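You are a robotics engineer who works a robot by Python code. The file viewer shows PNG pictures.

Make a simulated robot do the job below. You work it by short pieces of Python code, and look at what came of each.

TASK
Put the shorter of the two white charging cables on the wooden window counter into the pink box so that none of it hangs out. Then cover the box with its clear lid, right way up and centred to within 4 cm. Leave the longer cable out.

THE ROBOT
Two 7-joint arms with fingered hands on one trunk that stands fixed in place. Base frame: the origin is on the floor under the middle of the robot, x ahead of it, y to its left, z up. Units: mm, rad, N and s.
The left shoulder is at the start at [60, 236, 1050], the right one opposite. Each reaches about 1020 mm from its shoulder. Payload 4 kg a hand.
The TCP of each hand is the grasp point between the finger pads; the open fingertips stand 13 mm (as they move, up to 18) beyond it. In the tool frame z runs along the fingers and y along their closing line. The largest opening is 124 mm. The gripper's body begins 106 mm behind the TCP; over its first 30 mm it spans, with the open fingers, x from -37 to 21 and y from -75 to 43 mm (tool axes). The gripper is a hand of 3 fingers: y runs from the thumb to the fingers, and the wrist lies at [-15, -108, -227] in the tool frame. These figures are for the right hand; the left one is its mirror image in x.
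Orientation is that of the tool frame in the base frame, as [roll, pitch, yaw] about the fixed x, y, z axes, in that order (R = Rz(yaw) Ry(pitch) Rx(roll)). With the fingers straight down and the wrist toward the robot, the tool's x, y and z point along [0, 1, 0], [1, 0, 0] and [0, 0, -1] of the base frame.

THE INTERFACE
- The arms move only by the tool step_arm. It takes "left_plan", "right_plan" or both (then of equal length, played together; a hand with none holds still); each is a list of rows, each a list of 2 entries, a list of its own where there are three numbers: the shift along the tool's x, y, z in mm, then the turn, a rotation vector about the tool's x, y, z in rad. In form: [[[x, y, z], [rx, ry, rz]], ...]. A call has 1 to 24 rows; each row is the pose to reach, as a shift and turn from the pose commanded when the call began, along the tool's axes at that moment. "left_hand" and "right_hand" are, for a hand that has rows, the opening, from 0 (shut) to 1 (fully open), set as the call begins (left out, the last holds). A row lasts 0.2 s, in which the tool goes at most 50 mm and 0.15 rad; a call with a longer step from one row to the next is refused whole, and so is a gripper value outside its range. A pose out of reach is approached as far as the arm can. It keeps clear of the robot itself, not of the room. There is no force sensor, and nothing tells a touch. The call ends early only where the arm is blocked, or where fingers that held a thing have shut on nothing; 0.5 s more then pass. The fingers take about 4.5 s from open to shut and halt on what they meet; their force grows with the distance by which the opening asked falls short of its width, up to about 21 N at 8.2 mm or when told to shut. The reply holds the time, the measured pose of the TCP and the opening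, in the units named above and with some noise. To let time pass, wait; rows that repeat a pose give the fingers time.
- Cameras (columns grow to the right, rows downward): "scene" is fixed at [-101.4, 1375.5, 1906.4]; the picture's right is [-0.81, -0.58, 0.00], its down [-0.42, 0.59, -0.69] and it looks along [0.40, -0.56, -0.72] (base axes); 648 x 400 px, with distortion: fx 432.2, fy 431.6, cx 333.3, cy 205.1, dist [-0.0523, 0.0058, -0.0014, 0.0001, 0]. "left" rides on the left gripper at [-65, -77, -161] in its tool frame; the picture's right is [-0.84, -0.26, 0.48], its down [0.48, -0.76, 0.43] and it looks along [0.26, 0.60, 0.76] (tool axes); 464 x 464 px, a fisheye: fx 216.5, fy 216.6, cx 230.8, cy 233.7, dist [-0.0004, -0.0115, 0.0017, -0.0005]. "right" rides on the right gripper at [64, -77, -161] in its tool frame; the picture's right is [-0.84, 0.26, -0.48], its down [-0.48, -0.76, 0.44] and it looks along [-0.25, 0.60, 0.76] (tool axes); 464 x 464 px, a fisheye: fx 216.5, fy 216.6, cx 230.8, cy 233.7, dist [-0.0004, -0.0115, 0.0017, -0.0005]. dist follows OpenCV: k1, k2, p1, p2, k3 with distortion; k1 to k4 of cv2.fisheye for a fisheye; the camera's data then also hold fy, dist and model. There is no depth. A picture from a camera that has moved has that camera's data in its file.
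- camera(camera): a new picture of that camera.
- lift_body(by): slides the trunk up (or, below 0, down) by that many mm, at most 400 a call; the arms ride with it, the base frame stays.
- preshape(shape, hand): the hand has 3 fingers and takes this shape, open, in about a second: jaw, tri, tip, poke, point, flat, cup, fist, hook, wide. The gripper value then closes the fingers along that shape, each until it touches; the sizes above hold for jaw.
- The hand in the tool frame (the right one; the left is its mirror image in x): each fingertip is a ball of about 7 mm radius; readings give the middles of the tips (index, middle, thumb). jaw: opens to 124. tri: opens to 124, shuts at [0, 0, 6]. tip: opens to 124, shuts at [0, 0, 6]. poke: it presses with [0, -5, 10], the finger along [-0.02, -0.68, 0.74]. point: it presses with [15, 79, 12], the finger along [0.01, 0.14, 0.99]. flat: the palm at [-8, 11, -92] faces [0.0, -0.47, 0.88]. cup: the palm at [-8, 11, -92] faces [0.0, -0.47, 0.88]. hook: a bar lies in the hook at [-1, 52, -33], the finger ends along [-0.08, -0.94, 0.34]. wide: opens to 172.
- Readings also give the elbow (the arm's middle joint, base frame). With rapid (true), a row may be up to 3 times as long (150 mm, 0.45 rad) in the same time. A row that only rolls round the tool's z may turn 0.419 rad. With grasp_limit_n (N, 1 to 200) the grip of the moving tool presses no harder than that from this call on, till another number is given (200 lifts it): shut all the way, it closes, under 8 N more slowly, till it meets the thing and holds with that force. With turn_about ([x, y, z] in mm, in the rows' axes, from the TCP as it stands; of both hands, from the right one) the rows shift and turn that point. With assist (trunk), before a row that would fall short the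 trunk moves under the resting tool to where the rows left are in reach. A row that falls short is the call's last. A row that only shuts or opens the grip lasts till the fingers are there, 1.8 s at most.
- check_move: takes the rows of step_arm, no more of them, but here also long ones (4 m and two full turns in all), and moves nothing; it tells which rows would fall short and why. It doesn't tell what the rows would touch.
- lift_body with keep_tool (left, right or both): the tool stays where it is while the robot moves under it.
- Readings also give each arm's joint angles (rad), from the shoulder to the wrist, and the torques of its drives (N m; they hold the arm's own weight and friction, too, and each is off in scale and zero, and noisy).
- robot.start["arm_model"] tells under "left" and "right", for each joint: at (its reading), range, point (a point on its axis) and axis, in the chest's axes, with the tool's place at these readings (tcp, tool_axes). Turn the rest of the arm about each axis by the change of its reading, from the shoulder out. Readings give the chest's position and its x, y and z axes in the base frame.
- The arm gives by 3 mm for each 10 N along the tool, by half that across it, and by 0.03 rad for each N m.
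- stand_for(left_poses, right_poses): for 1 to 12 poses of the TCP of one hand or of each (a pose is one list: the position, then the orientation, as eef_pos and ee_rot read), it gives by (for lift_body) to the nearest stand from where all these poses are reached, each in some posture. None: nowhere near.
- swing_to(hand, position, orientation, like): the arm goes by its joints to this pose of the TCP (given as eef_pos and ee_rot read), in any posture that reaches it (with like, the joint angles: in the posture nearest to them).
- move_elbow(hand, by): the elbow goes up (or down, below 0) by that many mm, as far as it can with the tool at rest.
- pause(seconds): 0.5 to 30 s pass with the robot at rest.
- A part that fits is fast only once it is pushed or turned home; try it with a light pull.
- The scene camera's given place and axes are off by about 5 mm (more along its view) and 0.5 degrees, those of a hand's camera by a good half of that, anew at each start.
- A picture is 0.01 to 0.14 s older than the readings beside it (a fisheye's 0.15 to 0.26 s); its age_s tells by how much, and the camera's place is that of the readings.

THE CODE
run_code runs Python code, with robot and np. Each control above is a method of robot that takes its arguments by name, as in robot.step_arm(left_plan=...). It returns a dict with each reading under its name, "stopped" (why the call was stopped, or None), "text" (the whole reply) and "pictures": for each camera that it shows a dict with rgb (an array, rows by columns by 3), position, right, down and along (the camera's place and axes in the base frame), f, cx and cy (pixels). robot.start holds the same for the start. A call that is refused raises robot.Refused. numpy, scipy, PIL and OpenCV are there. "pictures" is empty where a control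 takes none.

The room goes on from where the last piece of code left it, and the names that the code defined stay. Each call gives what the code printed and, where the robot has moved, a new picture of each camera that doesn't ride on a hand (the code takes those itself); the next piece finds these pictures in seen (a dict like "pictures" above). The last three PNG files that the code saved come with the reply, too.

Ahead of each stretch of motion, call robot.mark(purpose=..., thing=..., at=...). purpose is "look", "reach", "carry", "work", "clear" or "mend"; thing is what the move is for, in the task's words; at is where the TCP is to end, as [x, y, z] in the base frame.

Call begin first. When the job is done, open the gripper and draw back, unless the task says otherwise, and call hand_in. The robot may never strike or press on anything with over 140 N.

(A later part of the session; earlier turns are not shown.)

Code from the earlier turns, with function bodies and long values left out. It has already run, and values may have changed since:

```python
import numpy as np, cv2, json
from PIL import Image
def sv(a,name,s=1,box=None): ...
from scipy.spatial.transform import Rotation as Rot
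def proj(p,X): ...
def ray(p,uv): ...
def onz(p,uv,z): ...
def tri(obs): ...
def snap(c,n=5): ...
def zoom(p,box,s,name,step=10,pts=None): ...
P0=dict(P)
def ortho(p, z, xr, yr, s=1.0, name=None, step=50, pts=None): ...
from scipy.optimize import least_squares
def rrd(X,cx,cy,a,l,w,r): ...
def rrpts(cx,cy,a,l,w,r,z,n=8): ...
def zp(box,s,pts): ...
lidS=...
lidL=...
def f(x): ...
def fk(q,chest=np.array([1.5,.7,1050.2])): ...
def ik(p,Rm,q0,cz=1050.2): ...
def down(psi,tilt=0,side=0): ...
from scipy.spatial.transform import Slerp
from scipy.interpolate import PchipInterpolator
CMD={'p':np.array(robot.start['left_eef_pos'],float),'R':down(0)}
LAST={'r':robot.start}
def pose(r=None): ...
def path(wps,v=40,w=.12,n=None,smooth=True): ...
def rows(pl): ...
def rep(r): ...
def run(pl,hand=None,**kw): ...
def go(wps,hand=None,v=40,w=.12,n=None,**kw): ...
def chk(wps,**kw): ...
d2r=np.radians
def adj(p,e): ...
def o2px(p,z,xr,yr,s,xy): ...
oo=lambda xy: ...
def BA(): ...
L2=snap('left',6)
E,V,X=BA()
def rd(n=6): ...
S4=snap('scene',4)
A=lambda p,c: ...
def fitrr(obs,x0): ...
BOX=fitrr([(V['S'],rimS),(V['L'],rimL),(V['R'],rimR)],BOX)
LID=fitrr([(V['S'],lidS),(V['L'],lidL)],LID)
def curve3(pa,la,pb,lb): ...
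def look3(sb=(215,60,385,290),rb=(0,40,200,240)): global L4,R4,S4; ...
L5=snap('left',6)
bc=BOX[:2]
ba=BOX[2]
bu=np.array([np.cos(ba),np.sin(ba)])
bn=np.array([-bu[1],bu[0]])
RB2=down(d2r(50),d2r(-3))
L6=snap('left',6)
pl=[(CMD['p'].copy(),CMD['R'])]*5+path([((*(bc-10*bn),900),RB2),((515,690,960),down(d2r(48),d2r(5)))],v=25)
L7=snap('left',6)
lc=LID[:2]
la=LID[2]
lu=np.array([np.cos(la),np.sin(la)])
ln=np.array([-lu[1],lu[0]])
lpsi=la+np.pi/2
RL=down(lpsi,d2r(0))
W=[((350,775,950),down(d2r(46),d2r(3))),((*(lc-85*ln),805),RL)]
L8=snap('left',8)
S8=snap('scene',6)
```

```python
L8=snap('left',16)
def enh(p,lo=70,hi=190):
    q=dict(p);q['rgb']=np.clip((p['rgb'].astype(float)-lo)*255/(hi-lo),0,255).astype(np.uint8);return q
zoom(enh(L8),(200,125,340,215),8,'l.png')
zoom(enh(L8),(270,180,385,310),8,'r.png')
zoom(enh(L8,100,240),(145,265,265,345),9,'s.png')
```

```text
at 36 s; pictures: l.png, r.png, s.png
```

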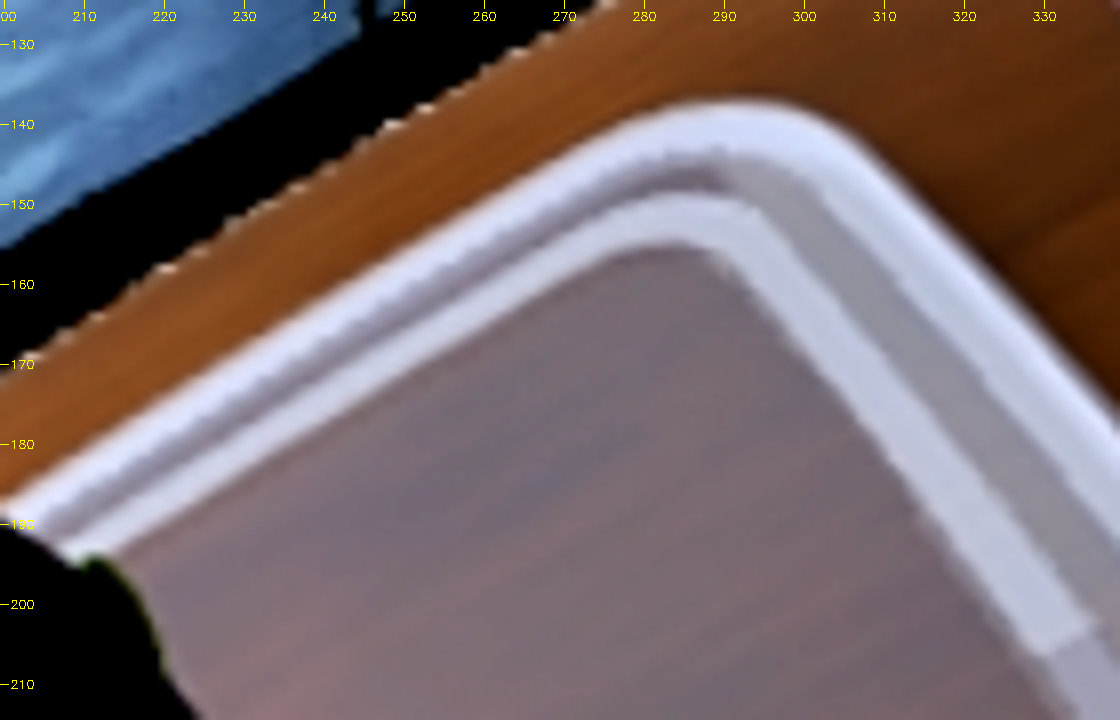

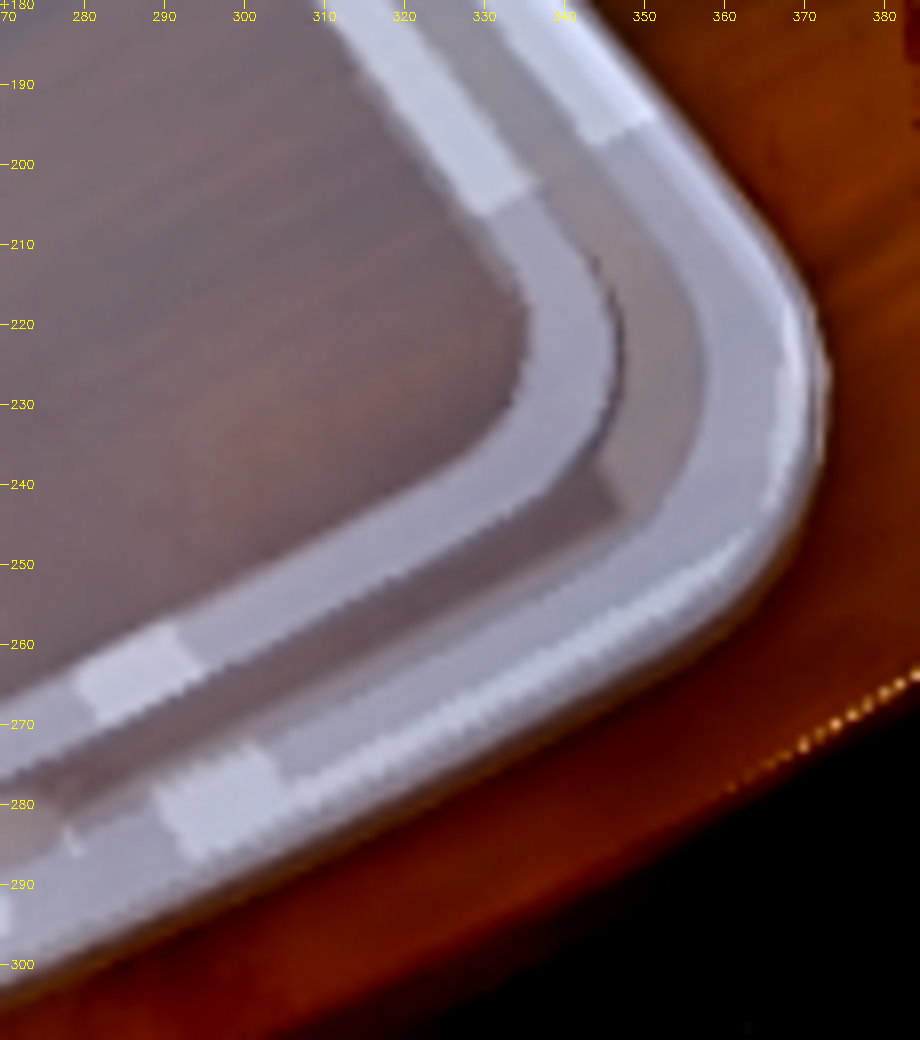

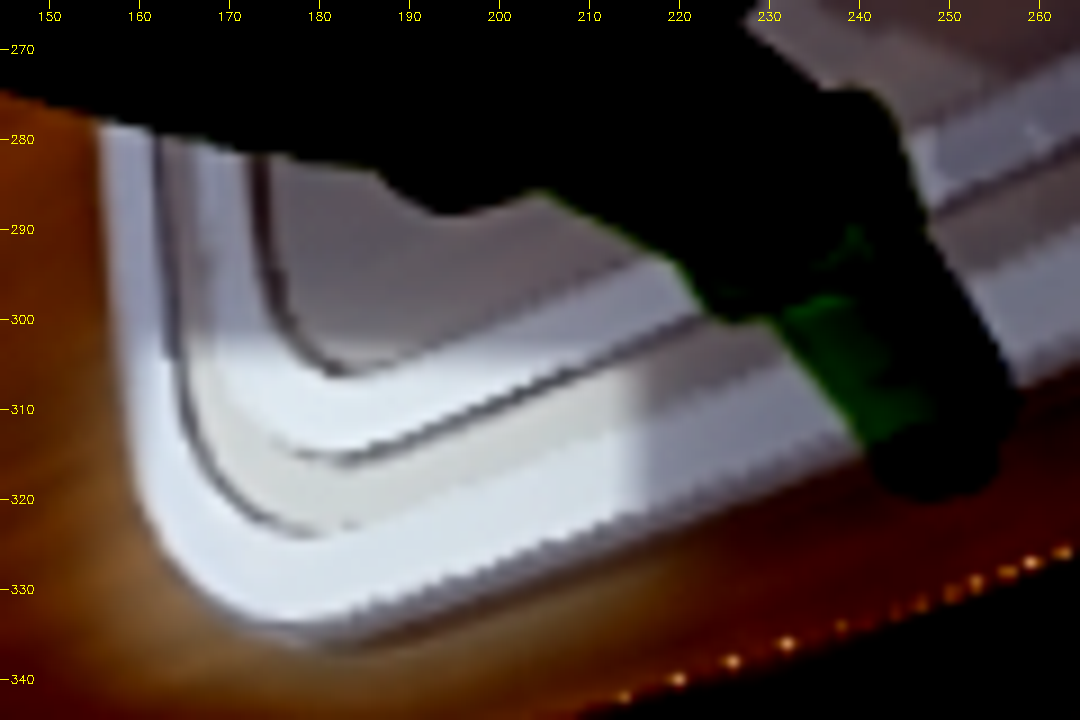

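```python
lid8=zp((200,125),8,[(10,503),(300,315),(600,130),(670,103),(740,97),(810,110),(870,155),(1110,392)])+zp((270,180),8,[(590,2),(700,165),(780,270),(808,360),(790,480),(740,560),(600,642),(320,800),(200,860)])+zp((145,265),9,[(100,140),(120,380),(145,525),(210,605),(290,622),(400,592),(620,520)])
L8a=A(L8,'left')
LID=fitrr([(V['S'],lidS),(V['L'],lidL),(L8a,lid8)],LID)
for z in [756,758,760,762]:
    r=least_squares(lambda x:rrd(np.array([onz(L8a,uv,z) for uv in lid8]),*x),LID[:6]);print(z,r.x.round(3),r.fun.std().round(2))
ce=[onz(L8a,q,749.5) for q in zp((145,265),9,[(625,697),(785,643),(1065,553)])+zp((270,180),8,[(805,748),(915,678)])+zp((200,125),8,[(30,358),(425,108),(605,3)])]
cn=np.array([np.sin(.778),np.cos(.778)])
print([(c[:2].round(),(c[:2]@cn).round(1)) for c in ce])
print('skirt foot',[(onz(L8a,q,750)[:2]@cn).round(1) for q in zp((270,180),8,[(730,605),(520,735),(240,880)])],[ (onz(L8a,q,759)[:2]@cn).round(1) for q in lid8[13:17]])
zoom(A(L7,'left'),(170,160,440,400),4,'l.png',20,pts=rrpts(*BOX))
zoom(A(L5,'left'),(220,245,400,400),6,'r.png',20,pts=rrpts(*BOX))
zoom(A(L6,'left'),(70,60,464,400),3,'s.png',20,pts=rrpts(*BOX))
```

```text
[316.015 887.202  -0.781 284.016 208.957  35.822 762.9  ] rms 2.23
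756 [319.087 893.218  -0.784 293.927 215.438  37.4  ] 0.84
758 [318.382 891.618  -0.784 291.151 213.403  37.047] 0.84
760 [317.676 890.018  -0.784 288.375 211.368  36.694] 0.83
762 [316.971 888.419  -0.784 285.599 209.334  36.34 ] 0.82
[(array([178., 851.]), np.float64(731.2)), (array([195., 834.]), np.float64(731.1)), (array([221., 806.]), np.float64(729.2)), (array([308., 719.]), np.float64(728.4)), (array([320., 707.]), np.float64(728.4)), (array([ 415., 1021.]), np.float64(1018.3)), (array([490., 945.]), np.float64(1017.2)), (array([524., 912.]), np.float64(1017.3))]
skirt foot [np.float64(749.5), np.float64(748.6), np.float64(748.9)] [np.float64(751.2), np.float64(751.4), np.float64(750.9), np.float64(751.0)]
at 36 s; pictures: l.png, r.png, s.png
```

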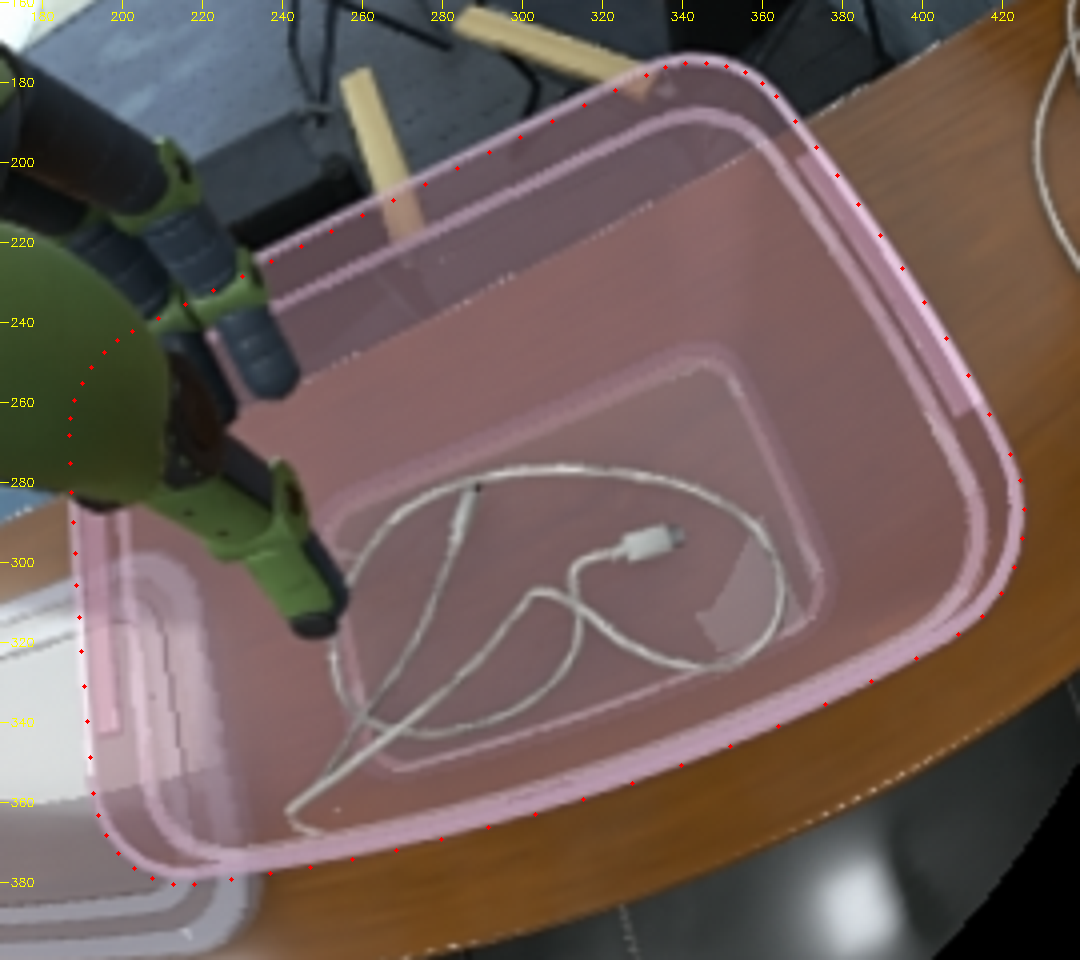

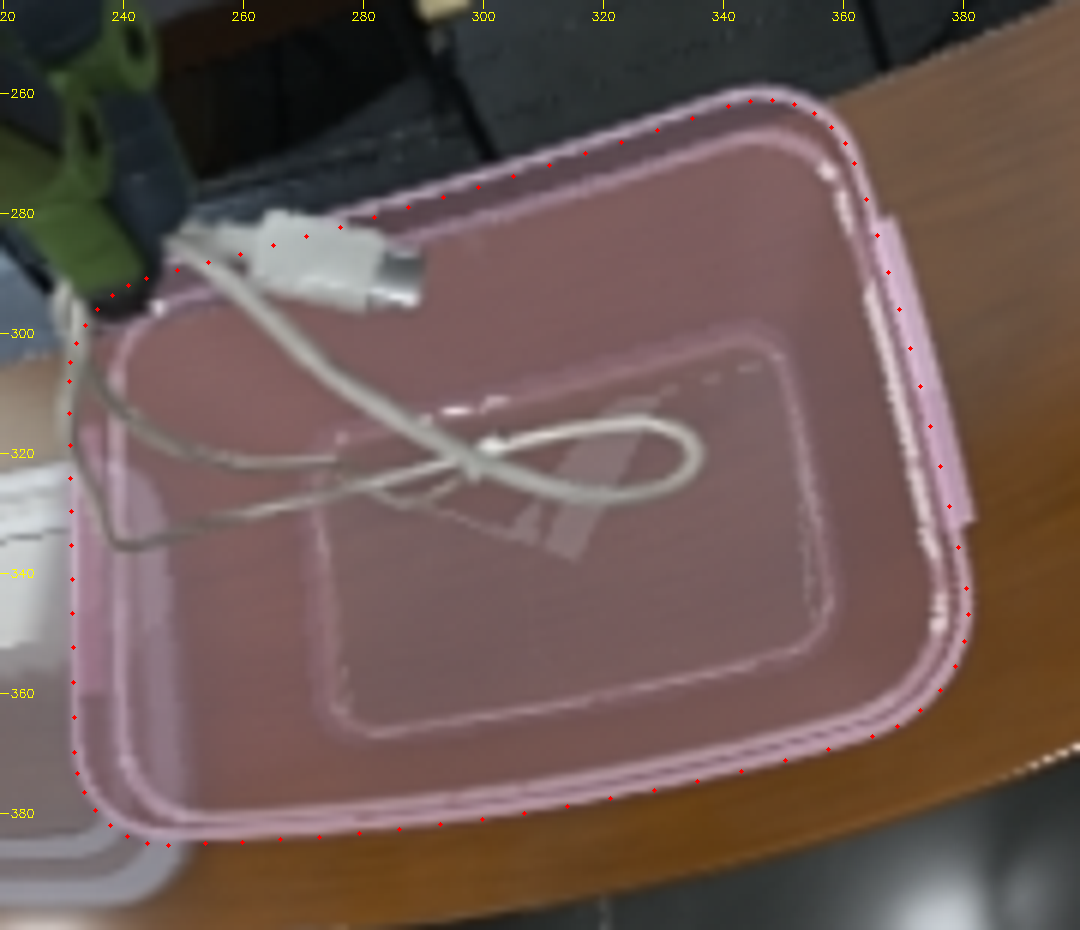

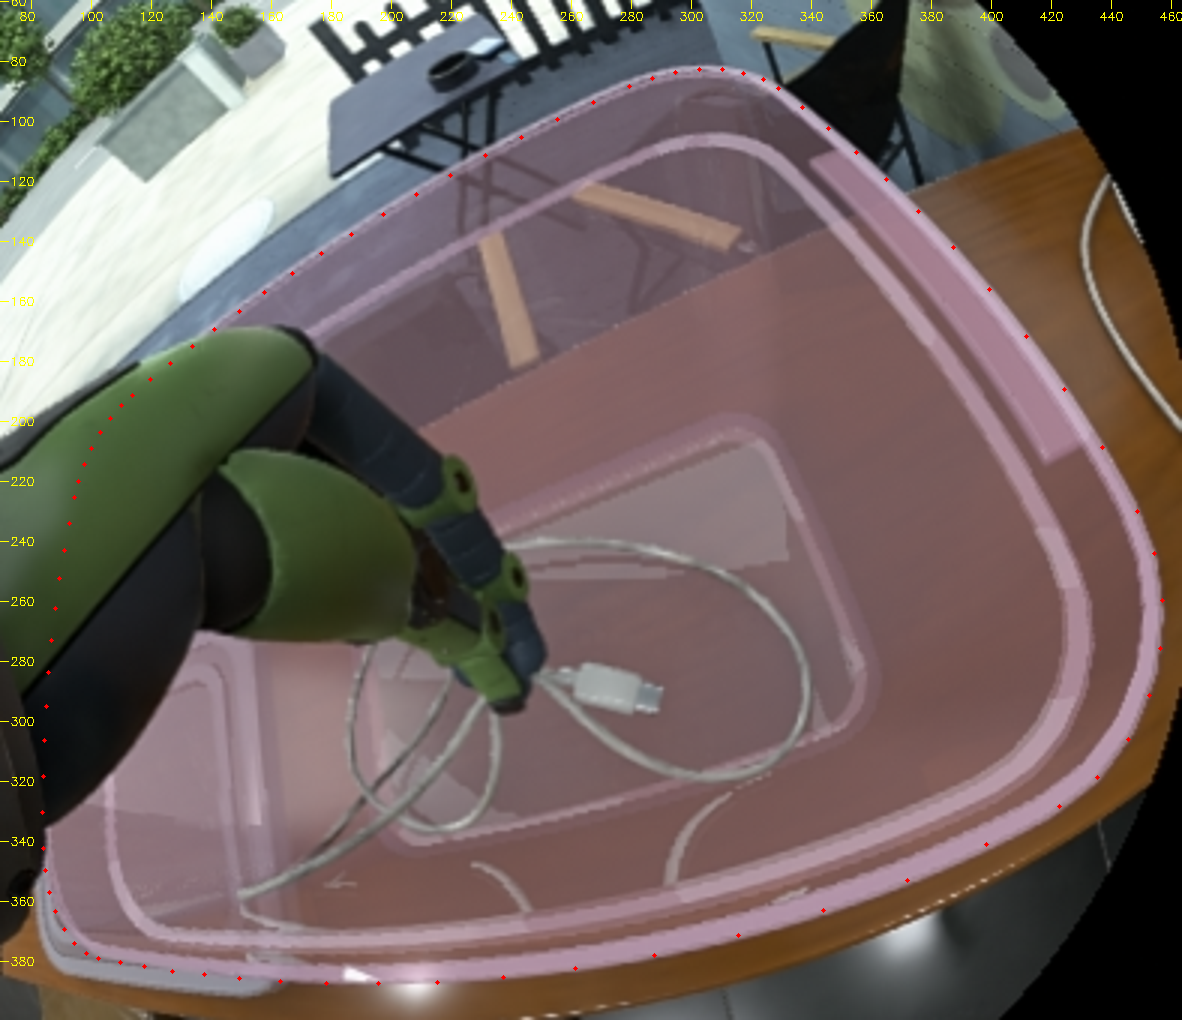

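```python
def plane(p,o,ex,ey,xr,yr,s,step=10):
    xs=np.arange(xr[0],xr[1],1/s);ys=np.arange(yr[0],yr[1],1/s);Xg,Yg=np.meshgrid(xs,ys)
    uv=proj(p,np.array(o)+Xg[...,None]*np.array(ex)+Yg[...,None]*np.array(ey)).astype(np.float32)
    im=cv2.remap(p['rgb'],uv[...,0],uv[...,1],cv2.INTER_CUBIC);ov=im.copy()
    for x in range(int(np.ceil(xr[0]/step))*step,int(xr[1]),step):
        c=int((x-xr[0])*s);cv2.line(ov,(c,0),(c,im.shape[0]),(255,255,0),1)
        for k in(im,ov):cv2.putText(k,str(x),(c+2,12),0,.4,(255,255,0),1)
    for y in range(int(np.ceil(yr[0]/step))*step,int(yr[1]),step):
        c=int((y-yr[0])*s);cv2.line(ov,(0,c),(im.shape[1],c),(255,255,0),1)
        for k in(im,ov):cv2.putText(k,str(y),(2,c-2),0,.4,(255,255,0),1)
    return cv2.addWeighted(im,.85,ov,.15,0)
def toolof(p):
    Bt=np.c_[P0['left']['right'],P0['left']['down'],P0['left']['along']];p0,R0=pose(robot.start)
    Bt=R0.T@Bt;ct=R0.T@(P0['left']['position']-p0)
    Rm=np.c_[p['right'],p['down'],p['along']]@Bt.T;return p['position']-Rm@ct,Rm
ims=[]
for p in [L6,L2,L8]:
    o,Rm=toolof(p);ims.append(plane(enh(p,10,160),o,Rm[:,1],Rm[:,2],(-55,60),(-90,30),4))
Image.fromarray(np.hstack(ims)).save('l.png')
o,Rm=pose();Image.fromarray(plane(enh(A(S8,'scene'),10,200),o,Rm[:,1],Rm[:,2],(-160,100),(-260,40),3,20)).save('s.png')
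o,Rm=toolof(L7);Image.fromarray(plane(enh(A(S4,'scene'),10,200),o,Rm[:,1],Rm[:,2],(-80,80),(-130,40),5,10)).save('r.png')
```

```text
at 36 s; pictures: l.png, s.png, r.png
```

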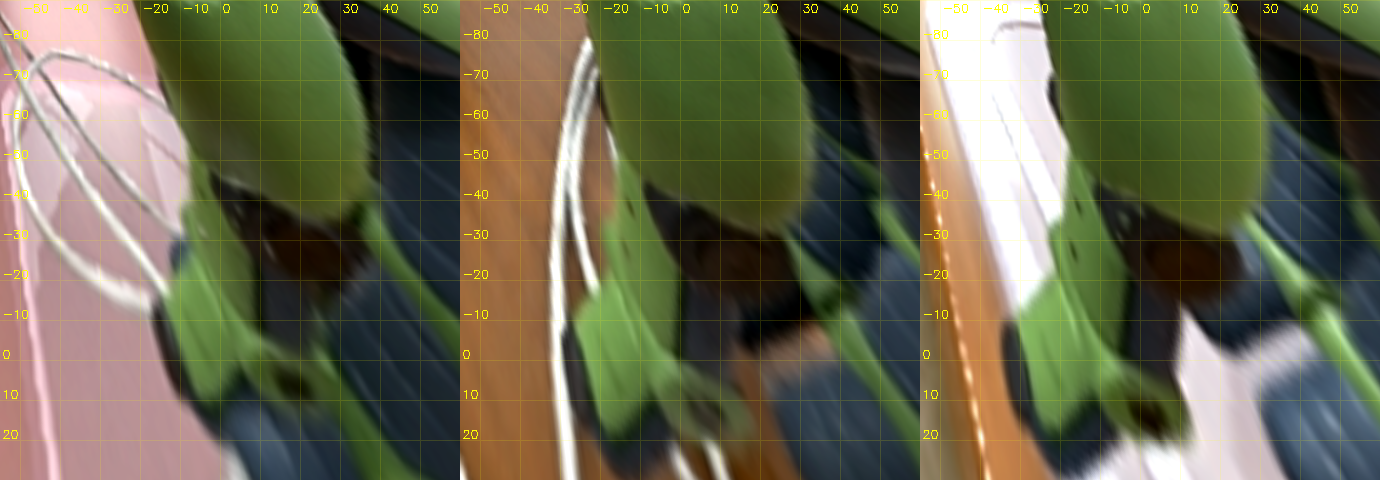

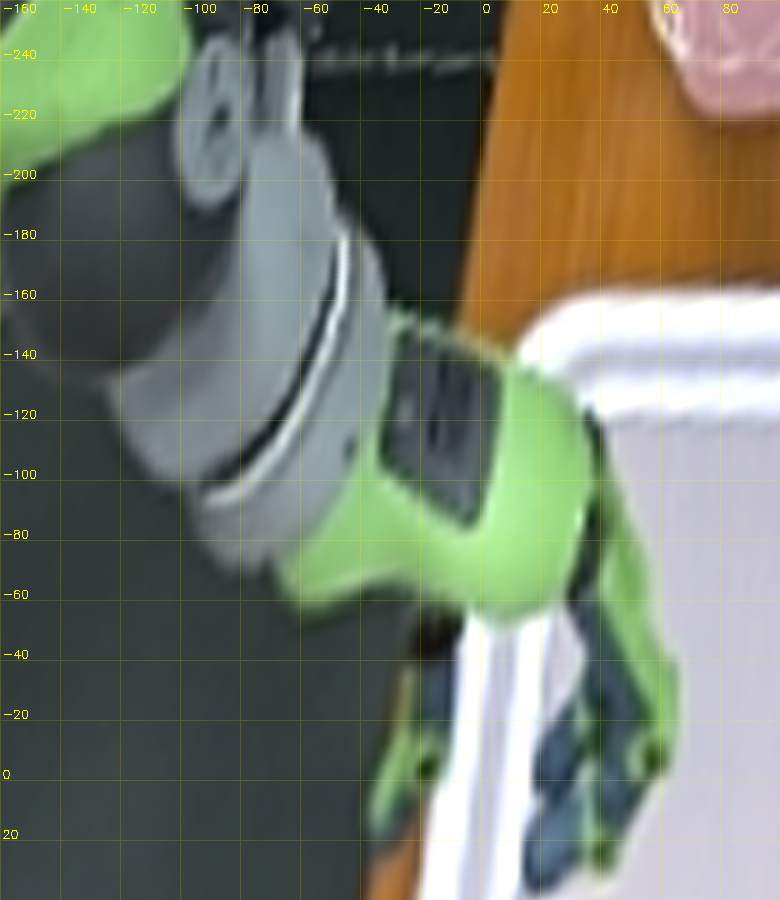

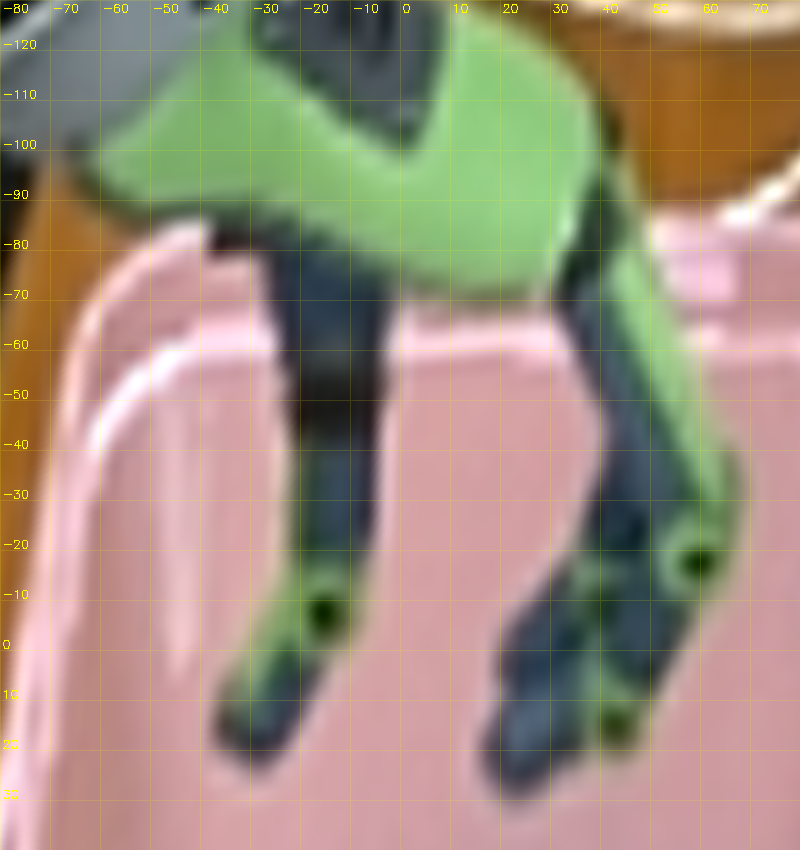

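```python
LID=np.array([317.4,889.2,-.784,287,210.5,36.5,760.5])
lc=LID[:2];la=LID[2];lu=np.array([np.cos(la),np.sin(la)]);ln=np.array([-lu[1],lu[0]]);lpsi=la+np.pi/2
RD=down(lpsi,d2r(-3.2))
def side(psi,pitch):
    n=np.array([np.cos(psi),np.sin(psi),0]);up=np.array([0,0,1.])
    z=n*np.cos(pitch)-up*np.sin(pitch);y=-up*np.cos(pitch)-n*np.sin(pitch);return np.c_[np.cross(y,z),y,z]
q=np.array(LAST['r']['left_joint angles']);q[6]+=np.pi
for p,Rm in [((*(lc-163*ln),758),side(lpsi,d2r(8))),((*(lc-163*ln),930),side(lpsi,d2r(8))),((*(bc-113*bn),905),side(ba+np.pi/2,d2r(8)))]:
    q,e=ik(np.array(p),Rm,q);print(np.round(p),q.round(2),round(e,1),fk(q)[2][[3,5]].round())
pd_=lc-14*ln
robot.mark(purpose='reach',thing='clear lid',at=[*pd_.round().tolist(),770])
go([((*(lc-22*ln),790),RD),((*pd_,769),RD)],v=18)
```

```text
[202. 774. 758.] [ 1.56  0.55 -0.    2.23  2.36  0.77  0.01] 0.0 [[  63.  571. 1267.]
 [  65.  615.  896.]]
[202. 774. 930.] [1.57 0.08 0.01 2.32 1.95 0.55 0.52] 0.0 [[  61.  436. 1396.]
 [  65.  615. 1068.]]
[466. 605. 905.] [-0.42  0.58 -1.26  2.44  2.84  0.56  0.5 ] 0.0 [[ 282.  292. 1378.]
 [ 323.  452. 1043.]]
t 37.7 stop None pos [308.3 880.  777.4] cmd [307.5 879.3 769. ] roterr [-0.011 -0.004 -0.   ] w 38.8 tips [[-8.3, 22.2, 3.3], [9.5, 23.7, 3.4], [0.3, -28.4, 6.9]] 
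 q [1.297, 0.567, 0.021, 1.525, 0.796, 0.265, -1.269] tau [-1.81, -19.01, -0.57, -4.96, -0.33, -0.67, -0.23] chest [0.4, 0.6, 1050.9] elbow [129.2, 567.2, 1264.3]
at 38 s; pictures: scene
```

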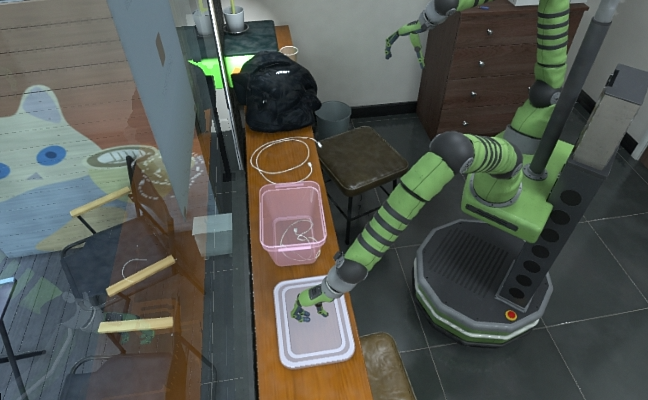

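```python
pe=pd_-68*ln
robot.mark(purpose='work',thing='clear lid',at=[*pe.round().tolist(),772])
go([((*(pd_-4*ln),771.2),RD),((*pe,771.5),RD)],v=10)
L9=snap('left',8);S9=snap('scene',6)
sv(L9['rgb'],'l.png',2)
zoom(S9,(255,215,405,385),6,'s.png')
```

```text
t 40.1 stop None pos [260.4 832.8 778.4] cmd [259.5 831.1 771.5] roterr [-0.008  0.002  0.   ] w 34.4 tips [[-8.2, 23.7, 3.6], [8.7, 25.0, 3.5], [-0.2, -22.0, 8.6]] 
 q [1.585, 0.478, 0.316, 1.752, 0.909, 0.147, -1.511] tau [-0.87, -19.04, -0.52, -3.15, -0.36, -0.02, -0.19] chest [0.0, 1.1, 1050.4] elbow [71.1, 556.2, 1292.1]
at 40 s; pictures: scene, l.png, s.png
```

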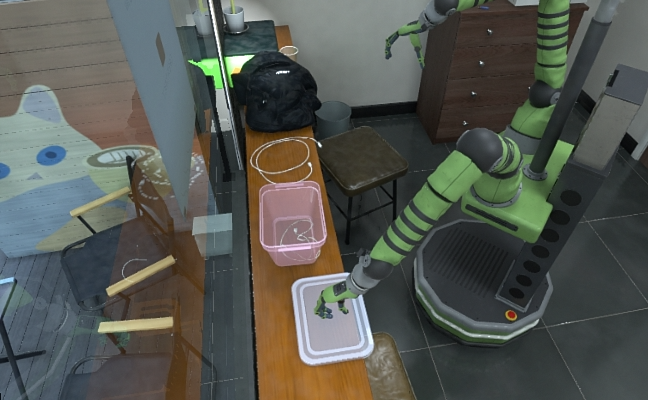

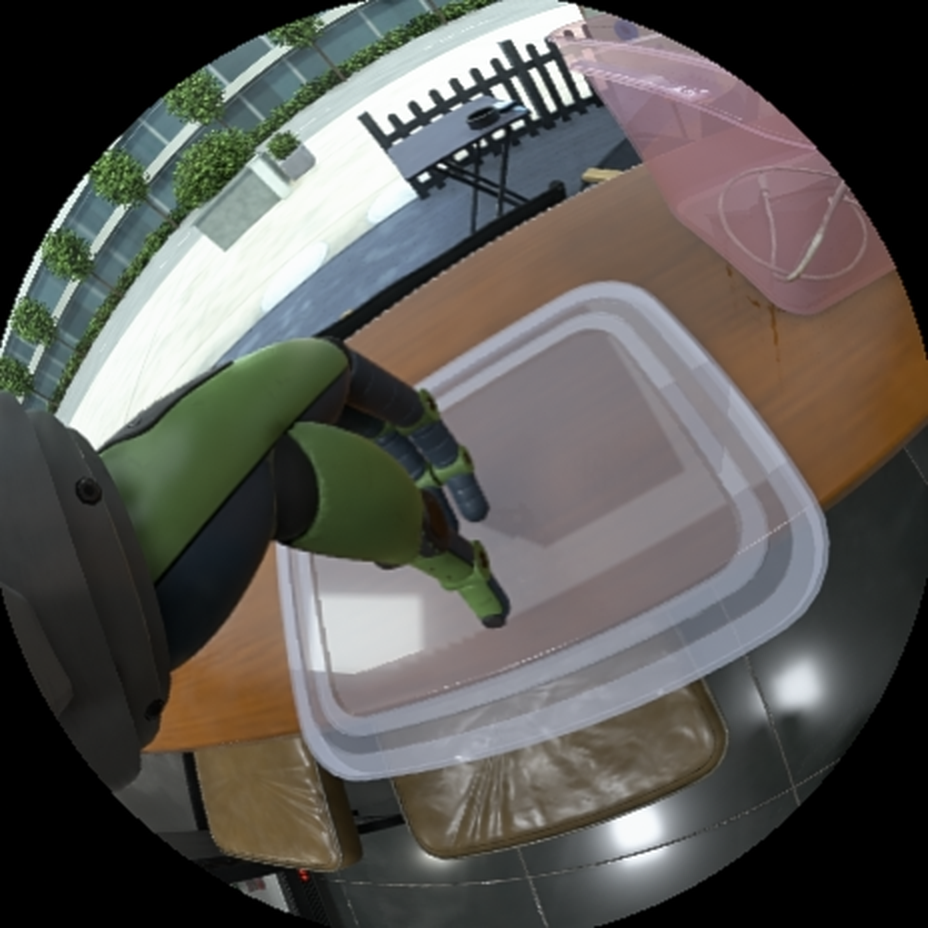

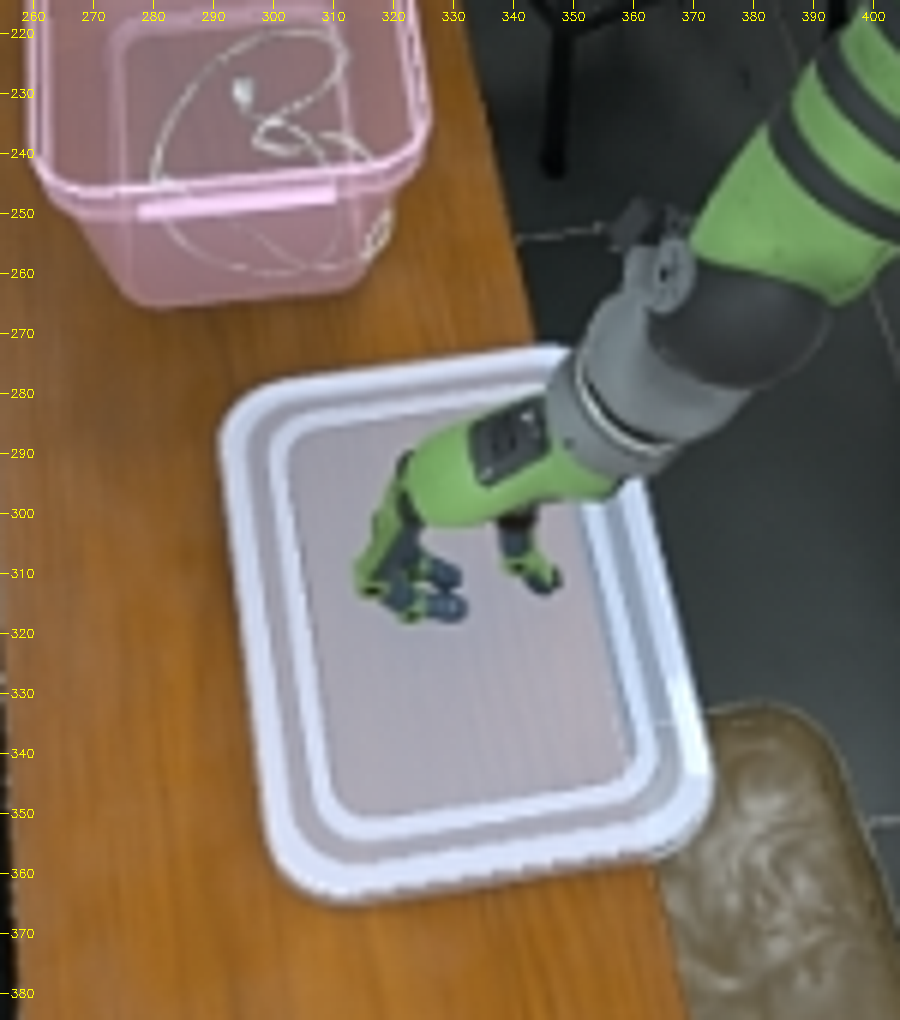

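```python
from scipy.ndimage import map_coordinates,gaussian_filter1d
def edgepts(p,M,rng=6,feat=lambda a:a[...,2].astype(float),thr=5):
    pts=rrpts(*M);pi=rrpts(M[0],M[1],M[2],M[3],M[4],M[5],M[6]);uv=proj(p,pts);im=feat(p['rgb']);out=[]
    c=proj(p,[M[0],M[1],M[6]])
    for i in range(len(uv)):
        t=uv[(i+1)%len(uv)]-uv[i-1];nn=np.array([t[1],-t[0]]);nn/=np.linalg.norm(nn)
        if nn@(uv[i]-c)<0:nn=-nn
        s=np.arange(-rng,rng,.1);q=uv[i]+s[:,None]*nn
        v=map_coordinates(im,[q[:,1],q[:,0]],order=1);g=-gaussian_filter1d(v,5,order=1)*10;j=g.argmax()
        if g[j]>thr and 3<j<len(s)-4 and v[max(0,j-15)]>110: out.append(q[j])
    return out
L9a=A(L9,'left');S9a=A(S9,'scene')
M=np.array([316.3-61*ln[0],886.8-61*ln[1],-.784,283,207.3,36,764.])
for it in range(2):
    e9=edgepts(L9a,M,6)
    r=least_squares(lambda x:rrd(np.array([onz(L9a,uv,764) for uv in e9]),*x),M[:6],loss='cauchy');M[:6]=r.x;print(M.round(3),len(e9),np.median(abs(r.fun)))
e8=edgepts(L8a,np.array([316.3,886.8,-.784,283,207.3,36,764.]),3)
for z in [760,762,764,766,768]:
    print(z,[least_squares(lambda x:rrd(np.array([onz(p,uv,z) for uv in e]),*x),m,loss='cauchy').x.round(2) for p,e,m in [(L8a,e8,LID[:6]),(L9a,e9,M[:6])]])
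LID2=M.copy();print('near edge n',M[:2]@cn-M[4]/2)
zoom(L9a,(120,120,430,410),3,'l.png',20,pts=rrpts(*M))
lc=M[:2];la=M[2];lu=np.array([np.cos(la),np.sin(la)]);ln=np.array([-lu[1],lu[0]]);lpsi=la+np.pi/2
edge=lc-ln*M[4]/2
RS=side(lpsi,d2r(6))
ax=np.array([0,.6,.8])
Rmid=CMD['R']@Rot.from_rotvec(-np.pi/2*np.array([0,.68,.73])).as_matrix()
W=[((*(pe-2*ln),795),RD),((*(edge-15*ln),805),Rmid),((*(edge-35*ln),762),RS)]
pl=path(W,v=18,w=.135);print(len(pl))
q=np.array(LAST['r']['left_joint angles'])
prev=(CMD['p'],CMD['R'])
for p,Rm in pl:
    q,e=ik(p,Rm,q)
    hp=np.array([[-9,26,5],[10,26,5],[0,-27,8],[-12,58,-28],[14,58,-28]])@Rm.T+p
    dn=(hp[:,:2]-edge)@ln;dz=np.maximum(abs(hp[:,2]-757)-7,0);cl=np.hypot(np.minimum(dn,0),dz)-8
    print(p.round(),q.round(2),round(e,1),'clear',cl.min().round(),'step',Rot.from_matrix(prev[1].T@Rm).magnitude().round(3));prev=(p,Rm)
print(robot.check_move(left_plan=rows(pl[len(pl)%2==0::2]))['text'])
```

```text
[278.339 846.796  -0.788 282.856 211.373  38.154 764.   ] 68 0.19793161503421786
[278.395 846.734  -0.788 283.193 211.444  39.247 764.   ] 68 0.17605926266892524
760 [array([317.49, 889.48,  -0.79, 287.92, 212.04,  39.55]), array([278.87, 849.18,  -0.79, 289.57, 216.2 ,  40.14])]
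762 [array([316.79, 887.88,  -0.79, 285.15, 210.  ,  39.16]), array([278.63, 847.96,  -0.79, 286.38, 213.82,  39.69])]
764 [array([316.08, 886.29,  -0.79, 282.38, 207.96,  38.78]), array([278.4 , 846.73,  -0.79, 283.19, 211.44,  39.25])]
766 [array([315.38, 884.69,  -0.79, 279.61, 205.92,  38.4 ]), array([278.16, 845.51,  -0.79, 280.  , 209.07,  38.8 ])]
768 [array([314.68, 883.09,  -0.79, 276.84, 203.88,  38.02]), array([277.92, 844.29,  -0.79, 276.82, 206.69,  38.35])]
near edge n 692.8163321273249
27
Traceback (most recent call last):
  File "code28", line 36, in <module>
    print(p.round(),q.round(2),round(e,1),'clear',cl.min().round(),'step',Rot.from_matrix(prev[1].T@Rm).magnitude().round(3));prev=(p,Rm)
                                                                          ^^^^^^^^^^^^^^^^^^^^^^^^^^^^^^^^^^^^^^^^^^^^^^^
AttributeError: 'float' object has no attribute 'round'
at 40 s; pictures: l.png
```

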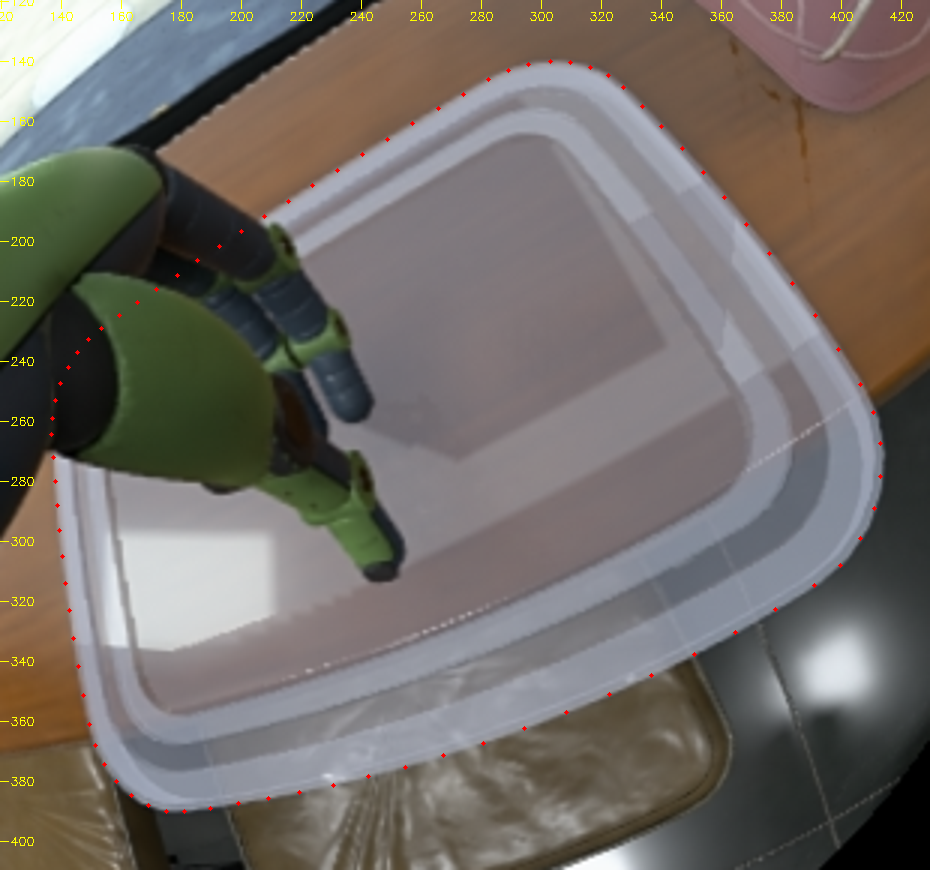

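```python
edge=lc-ln*(M[4]/2-1.5)
W=[((*(pe-2*ln),795),RD),((*(edge-20*ln),805),Rmid),((*(edge-35*ln),762),RS)]
pl=path(W,v=22,w=.145,n=26);print(len(pl))
q=np.array(LAST['r']['left_joint angles'])
prev=(CMD['p'],CMD['R'])
for p,Rm in pl:
    q,e=ik(p,Rm,q)
    hp=np.array([[-9,26,5],[10,26,5],[0,-27,8],[-12,58,-28],[14,58,-28]])@Rm.T+p
    dn=(hp[:,:2]-edge)@ln;dz=np.maximum(abs(hp[:,2]-757)-7,0);cl=np.hypot(np.minimum(dn,0),dz)-8
    print(p.round(),q.round(2),round(e,1),'clear',cl.min().round(),'step',round(Rot.from_matrix(prev[1].T@Rm).magnitude(),3));prev=(p,Rm)
print(robot.check_move(left_plan=rows(pl[1::2]))['text'])
```

```text
26
[259. 831. 780.] [ 1.56  0.48  0.28  1.75  0.89  0.16 -1.49] 0.0 clear 2.0 step 0.0
[258. 830. 794.] [ 1.53  0.44  0.24  1.75  0.88  0.19 -1.45] 0.0 clear 16.0 step 0.0
[256. 827. 797.] [ 1.54  0.44  0.23  1.75  0.92  0.22 -1.38] 0.0 clear 18.0 step 0.119
[251. 823. 799.] [ 1.56  0.43  0.23  1.76  0.98  0.25 -1.32] 0.0 clear 18.0 step 0.137
[245. 817. 800.] [ 1.6   0.43  0.24  1.78  1.05  0.28 -1.27] 0.0 clear 19.0 step 0.137
[238. 809. 801.] [ 1.64  0.42  0.25  1.81  1.12  0.3  -1.23] 0.0 clear 18.0 step 0.137
[231. 801. 802.] [ 1.68  0.42  0.26  1.84  1.2   0.33 -1.2 ] 0.0 clear 18.0 step 0.137
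[223. 793. 803.] [ 1.73  0.41  0.27  1.87  1.28  0.36 -1.17] 0.0 clear 17.0 step 0.137
[215. 785. 804.] [ 1.76  0.41  0.27  1.9   1.35  0.39 -1.14] 0.0 clear 16.0 step 0.137
[207. 777. 804.] [ 1.8   0.4   0.27  1.94  1.42  0.42 -1.1 ] 0.0 clear 15.0 step 0.137
[201. 770. 805.] [ 1.83  0.4   0.27  1.97  1.49  0.45 -1.05] 0.0 clear 14.0 step 0.137
[195. 764. 805.] [ 1.86  0.41  0.27  2.    1.55  0.48 -1.  ] 0.0 clear 13.0 step 0.137
[192. 760. 805.] [ 1.88  0.41  0.28  2.03  1.6   0.5  -0.94] 0.0 clear 14.0 step 0.137
[190. 758. 805.] [ 1.9   0.42  0.28  2.06  1.65  0.53 -0.88] 0.0 clear 16.0 step 0.137
[188. 757. 804.] [ 1.92  0.43  0.28  2.08  1.71  0.55 -0.82] 0.0 clear 17.0 step 0.137
[187. 755. 802.] [ 1.93  0.44  0.29  2.1   1.77  0.57 -0.76] 0.0 clear 18.0 step 0.137
[185. 754. 800.] [ 1.95  0.45  0.3   2.13  1.83  0.59 -0.7 ] 0.0 clear 16.0 step 0.137
[184. 753. 797.] [ 1.96  0.47  0.31  2.15  1.9   0.61 -0.65] 0.0 clear 14.0 step 0.137
[183. 752. 793.] [ 1.97  0.48  0.32  2.18  1.97  0.62 -0.6 ] 0.0 clear 14.0 step 0.137
[182. 751. 789.] [ 1.98  0.5   0.33  2.2   2.04  0.64 -0.54] 0.0 clear 15.0 step 0.137
[181. 750. 784.] [ 1.98  0.52  0.34  2.23  2.11  0.66 -0.49] 0.0 clear 17.0 step 0.137
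[181. 749. 779.] [ 1.99  0.54  0.35  2.25  2.18  0.68 -0.44] 0.0 clear 20.0 step 0.137
[180. 749. 774.] [ 1.99  0.56  0.37  2.27  2.25  0.7  -0.38] 0.0 clear 22.0 step 0.137
[180. 749. 768.] [ 1.99  0.58  0.39  2.29  2.32  0.71 -0.32] 0.0 clear 24.0 step 0.137
[180. 749. 764.] [ 1.99  0.59  0.4   2.3   2.37  0.72 -0.28] 0.0 clear 27.0 step 0.092
[180. 749. 762.] [ 1.99  0.6   0.41  2.3   2.4   0.73 -0.26] 0.0 clear 26.0 step 0.046
every row is in reach
left fingertips at the last pose, as now bent (base frame): [[175.0, 755.0, 739.0], [186.0, 743.0, 738.0], [186.0, 755.0, 785.0]]
at 40 s; pictures: scene
```

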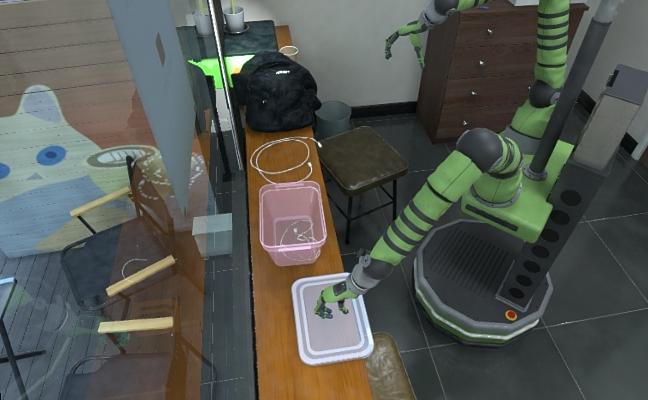

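```python
sl=Slerp([0,.5,1],Rot.from_matrix([RD,Rmid,RS]))
sp=np.r_[0,.5,np.ones(20),.8,.4];s=np.minimum(np.cumsum(sp)/sp.sum(),1)
fp=PchipInterpolator([0,2,12,24],np.array([CMD['p'],(*(pe-2*ln),797),(*(edge-22*ln),810),(*(edge-33*ln),760)]))
pl=[(fp(i+1),sl(s[i]).as_matrix()) for i in range(24)]
print(max(Rot.from_matrix(pl[i][1].T@pl[i+1][1]).magnitude() for i in range(23)))
robot.mark(purpose='reach',thing='clear lid',at=[*(edge+14*ln).round().tolist(),762])
run(pl,hand=.38)
L10=snap('left',8);S10=snap('scene',6)
sv(L10['rgb'],'l.png',2)
zoom(S10,(275,235,435,385),6,'s.png')
zoom(A(L10,'left'),(180,150,464,464),3,'r.png',20,pts=np.r_[rrpts(*M),rrpts(*M[:6],750)])
```

```text
0.14487580607513537
t 45.3 stop None pos [179.4 750.8 762.6] cmd [181.2 749.9 760. ] roterr [ 0.002 -0.002  0.003] w 46.3 tips [[-7.6, 30.4, 4.9], [8.9, 29.9, 5.2], [0.0, -31.1, 6.5]] 
 q [1.892, 0.571, 0.298, 2.307, 2.374, 0.775, -0.192] tau [0.28, -22.35, 1.3, -2.29, -0.06, 0.68, -0.15] chest [-0.2, 1.6, 1049.9] elbow [-5.0, 565.3, 1262.8]
at 45 s; pictures: scene, l.png, s.png, r.png
```

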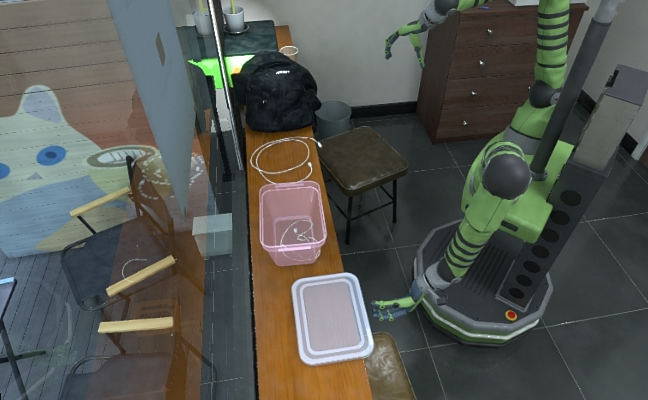

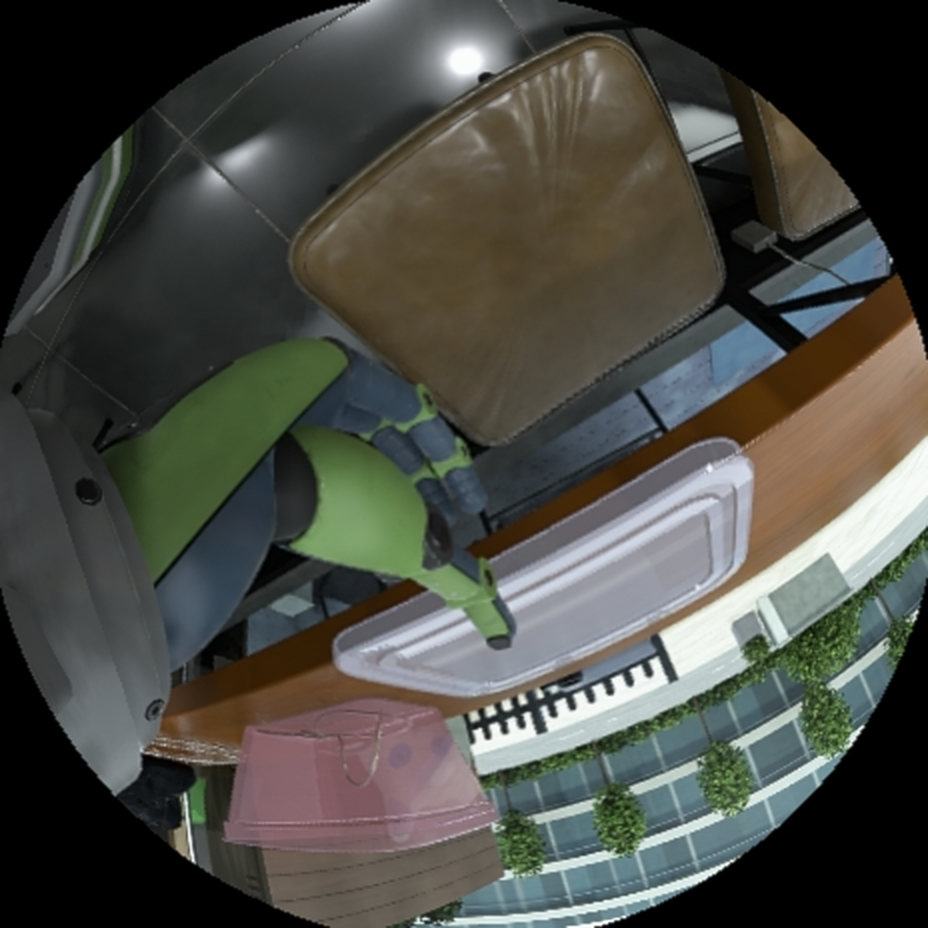

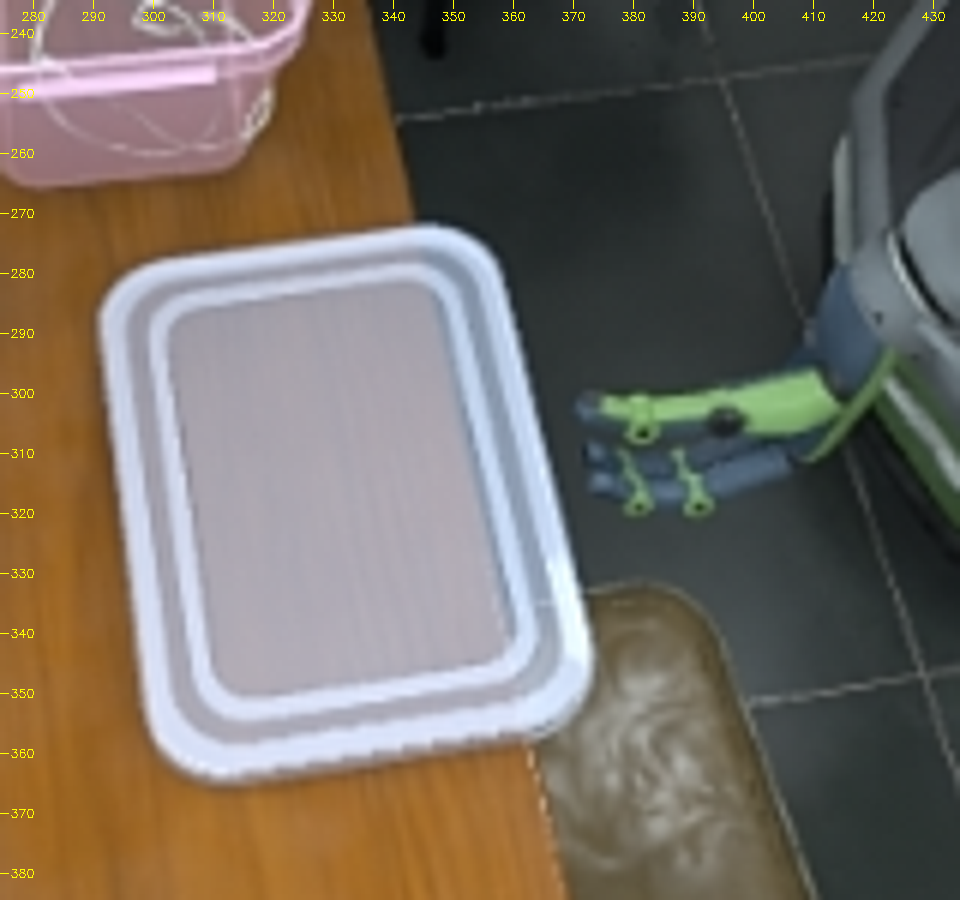

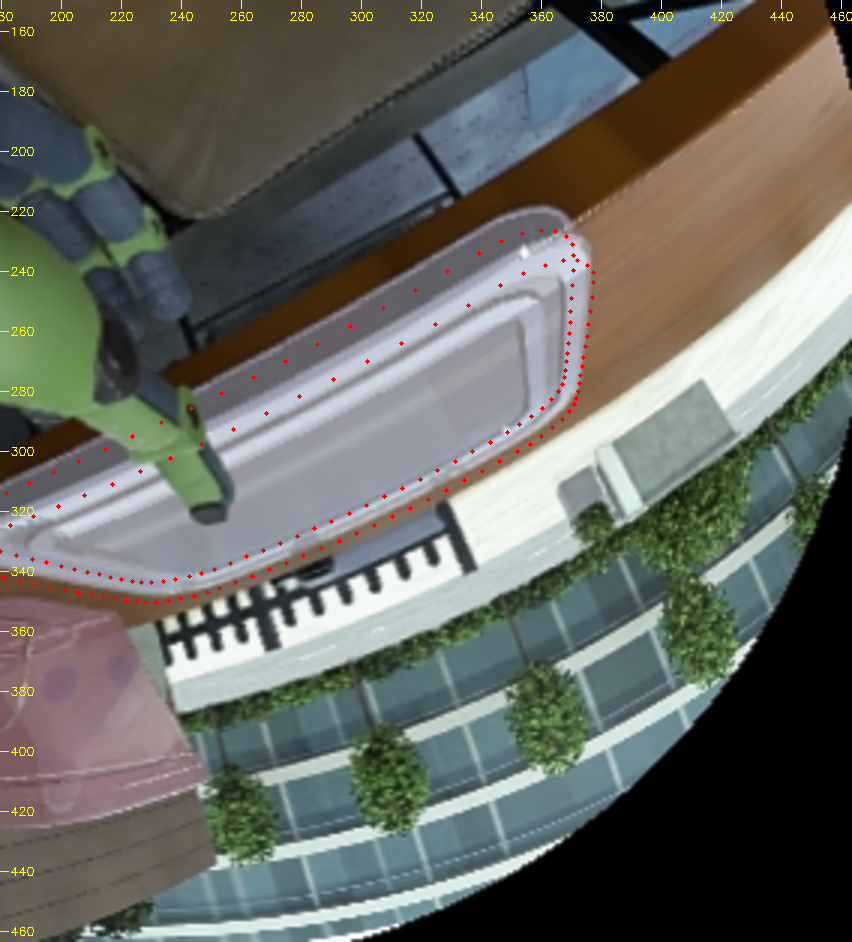

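```python
zoom(L10,(235,205,390,345),7,'l.png')
zoom(L10,(100,275,270,435),6,'r.png')
```

```text
at 45 s; pictures: l.png, r.png
```

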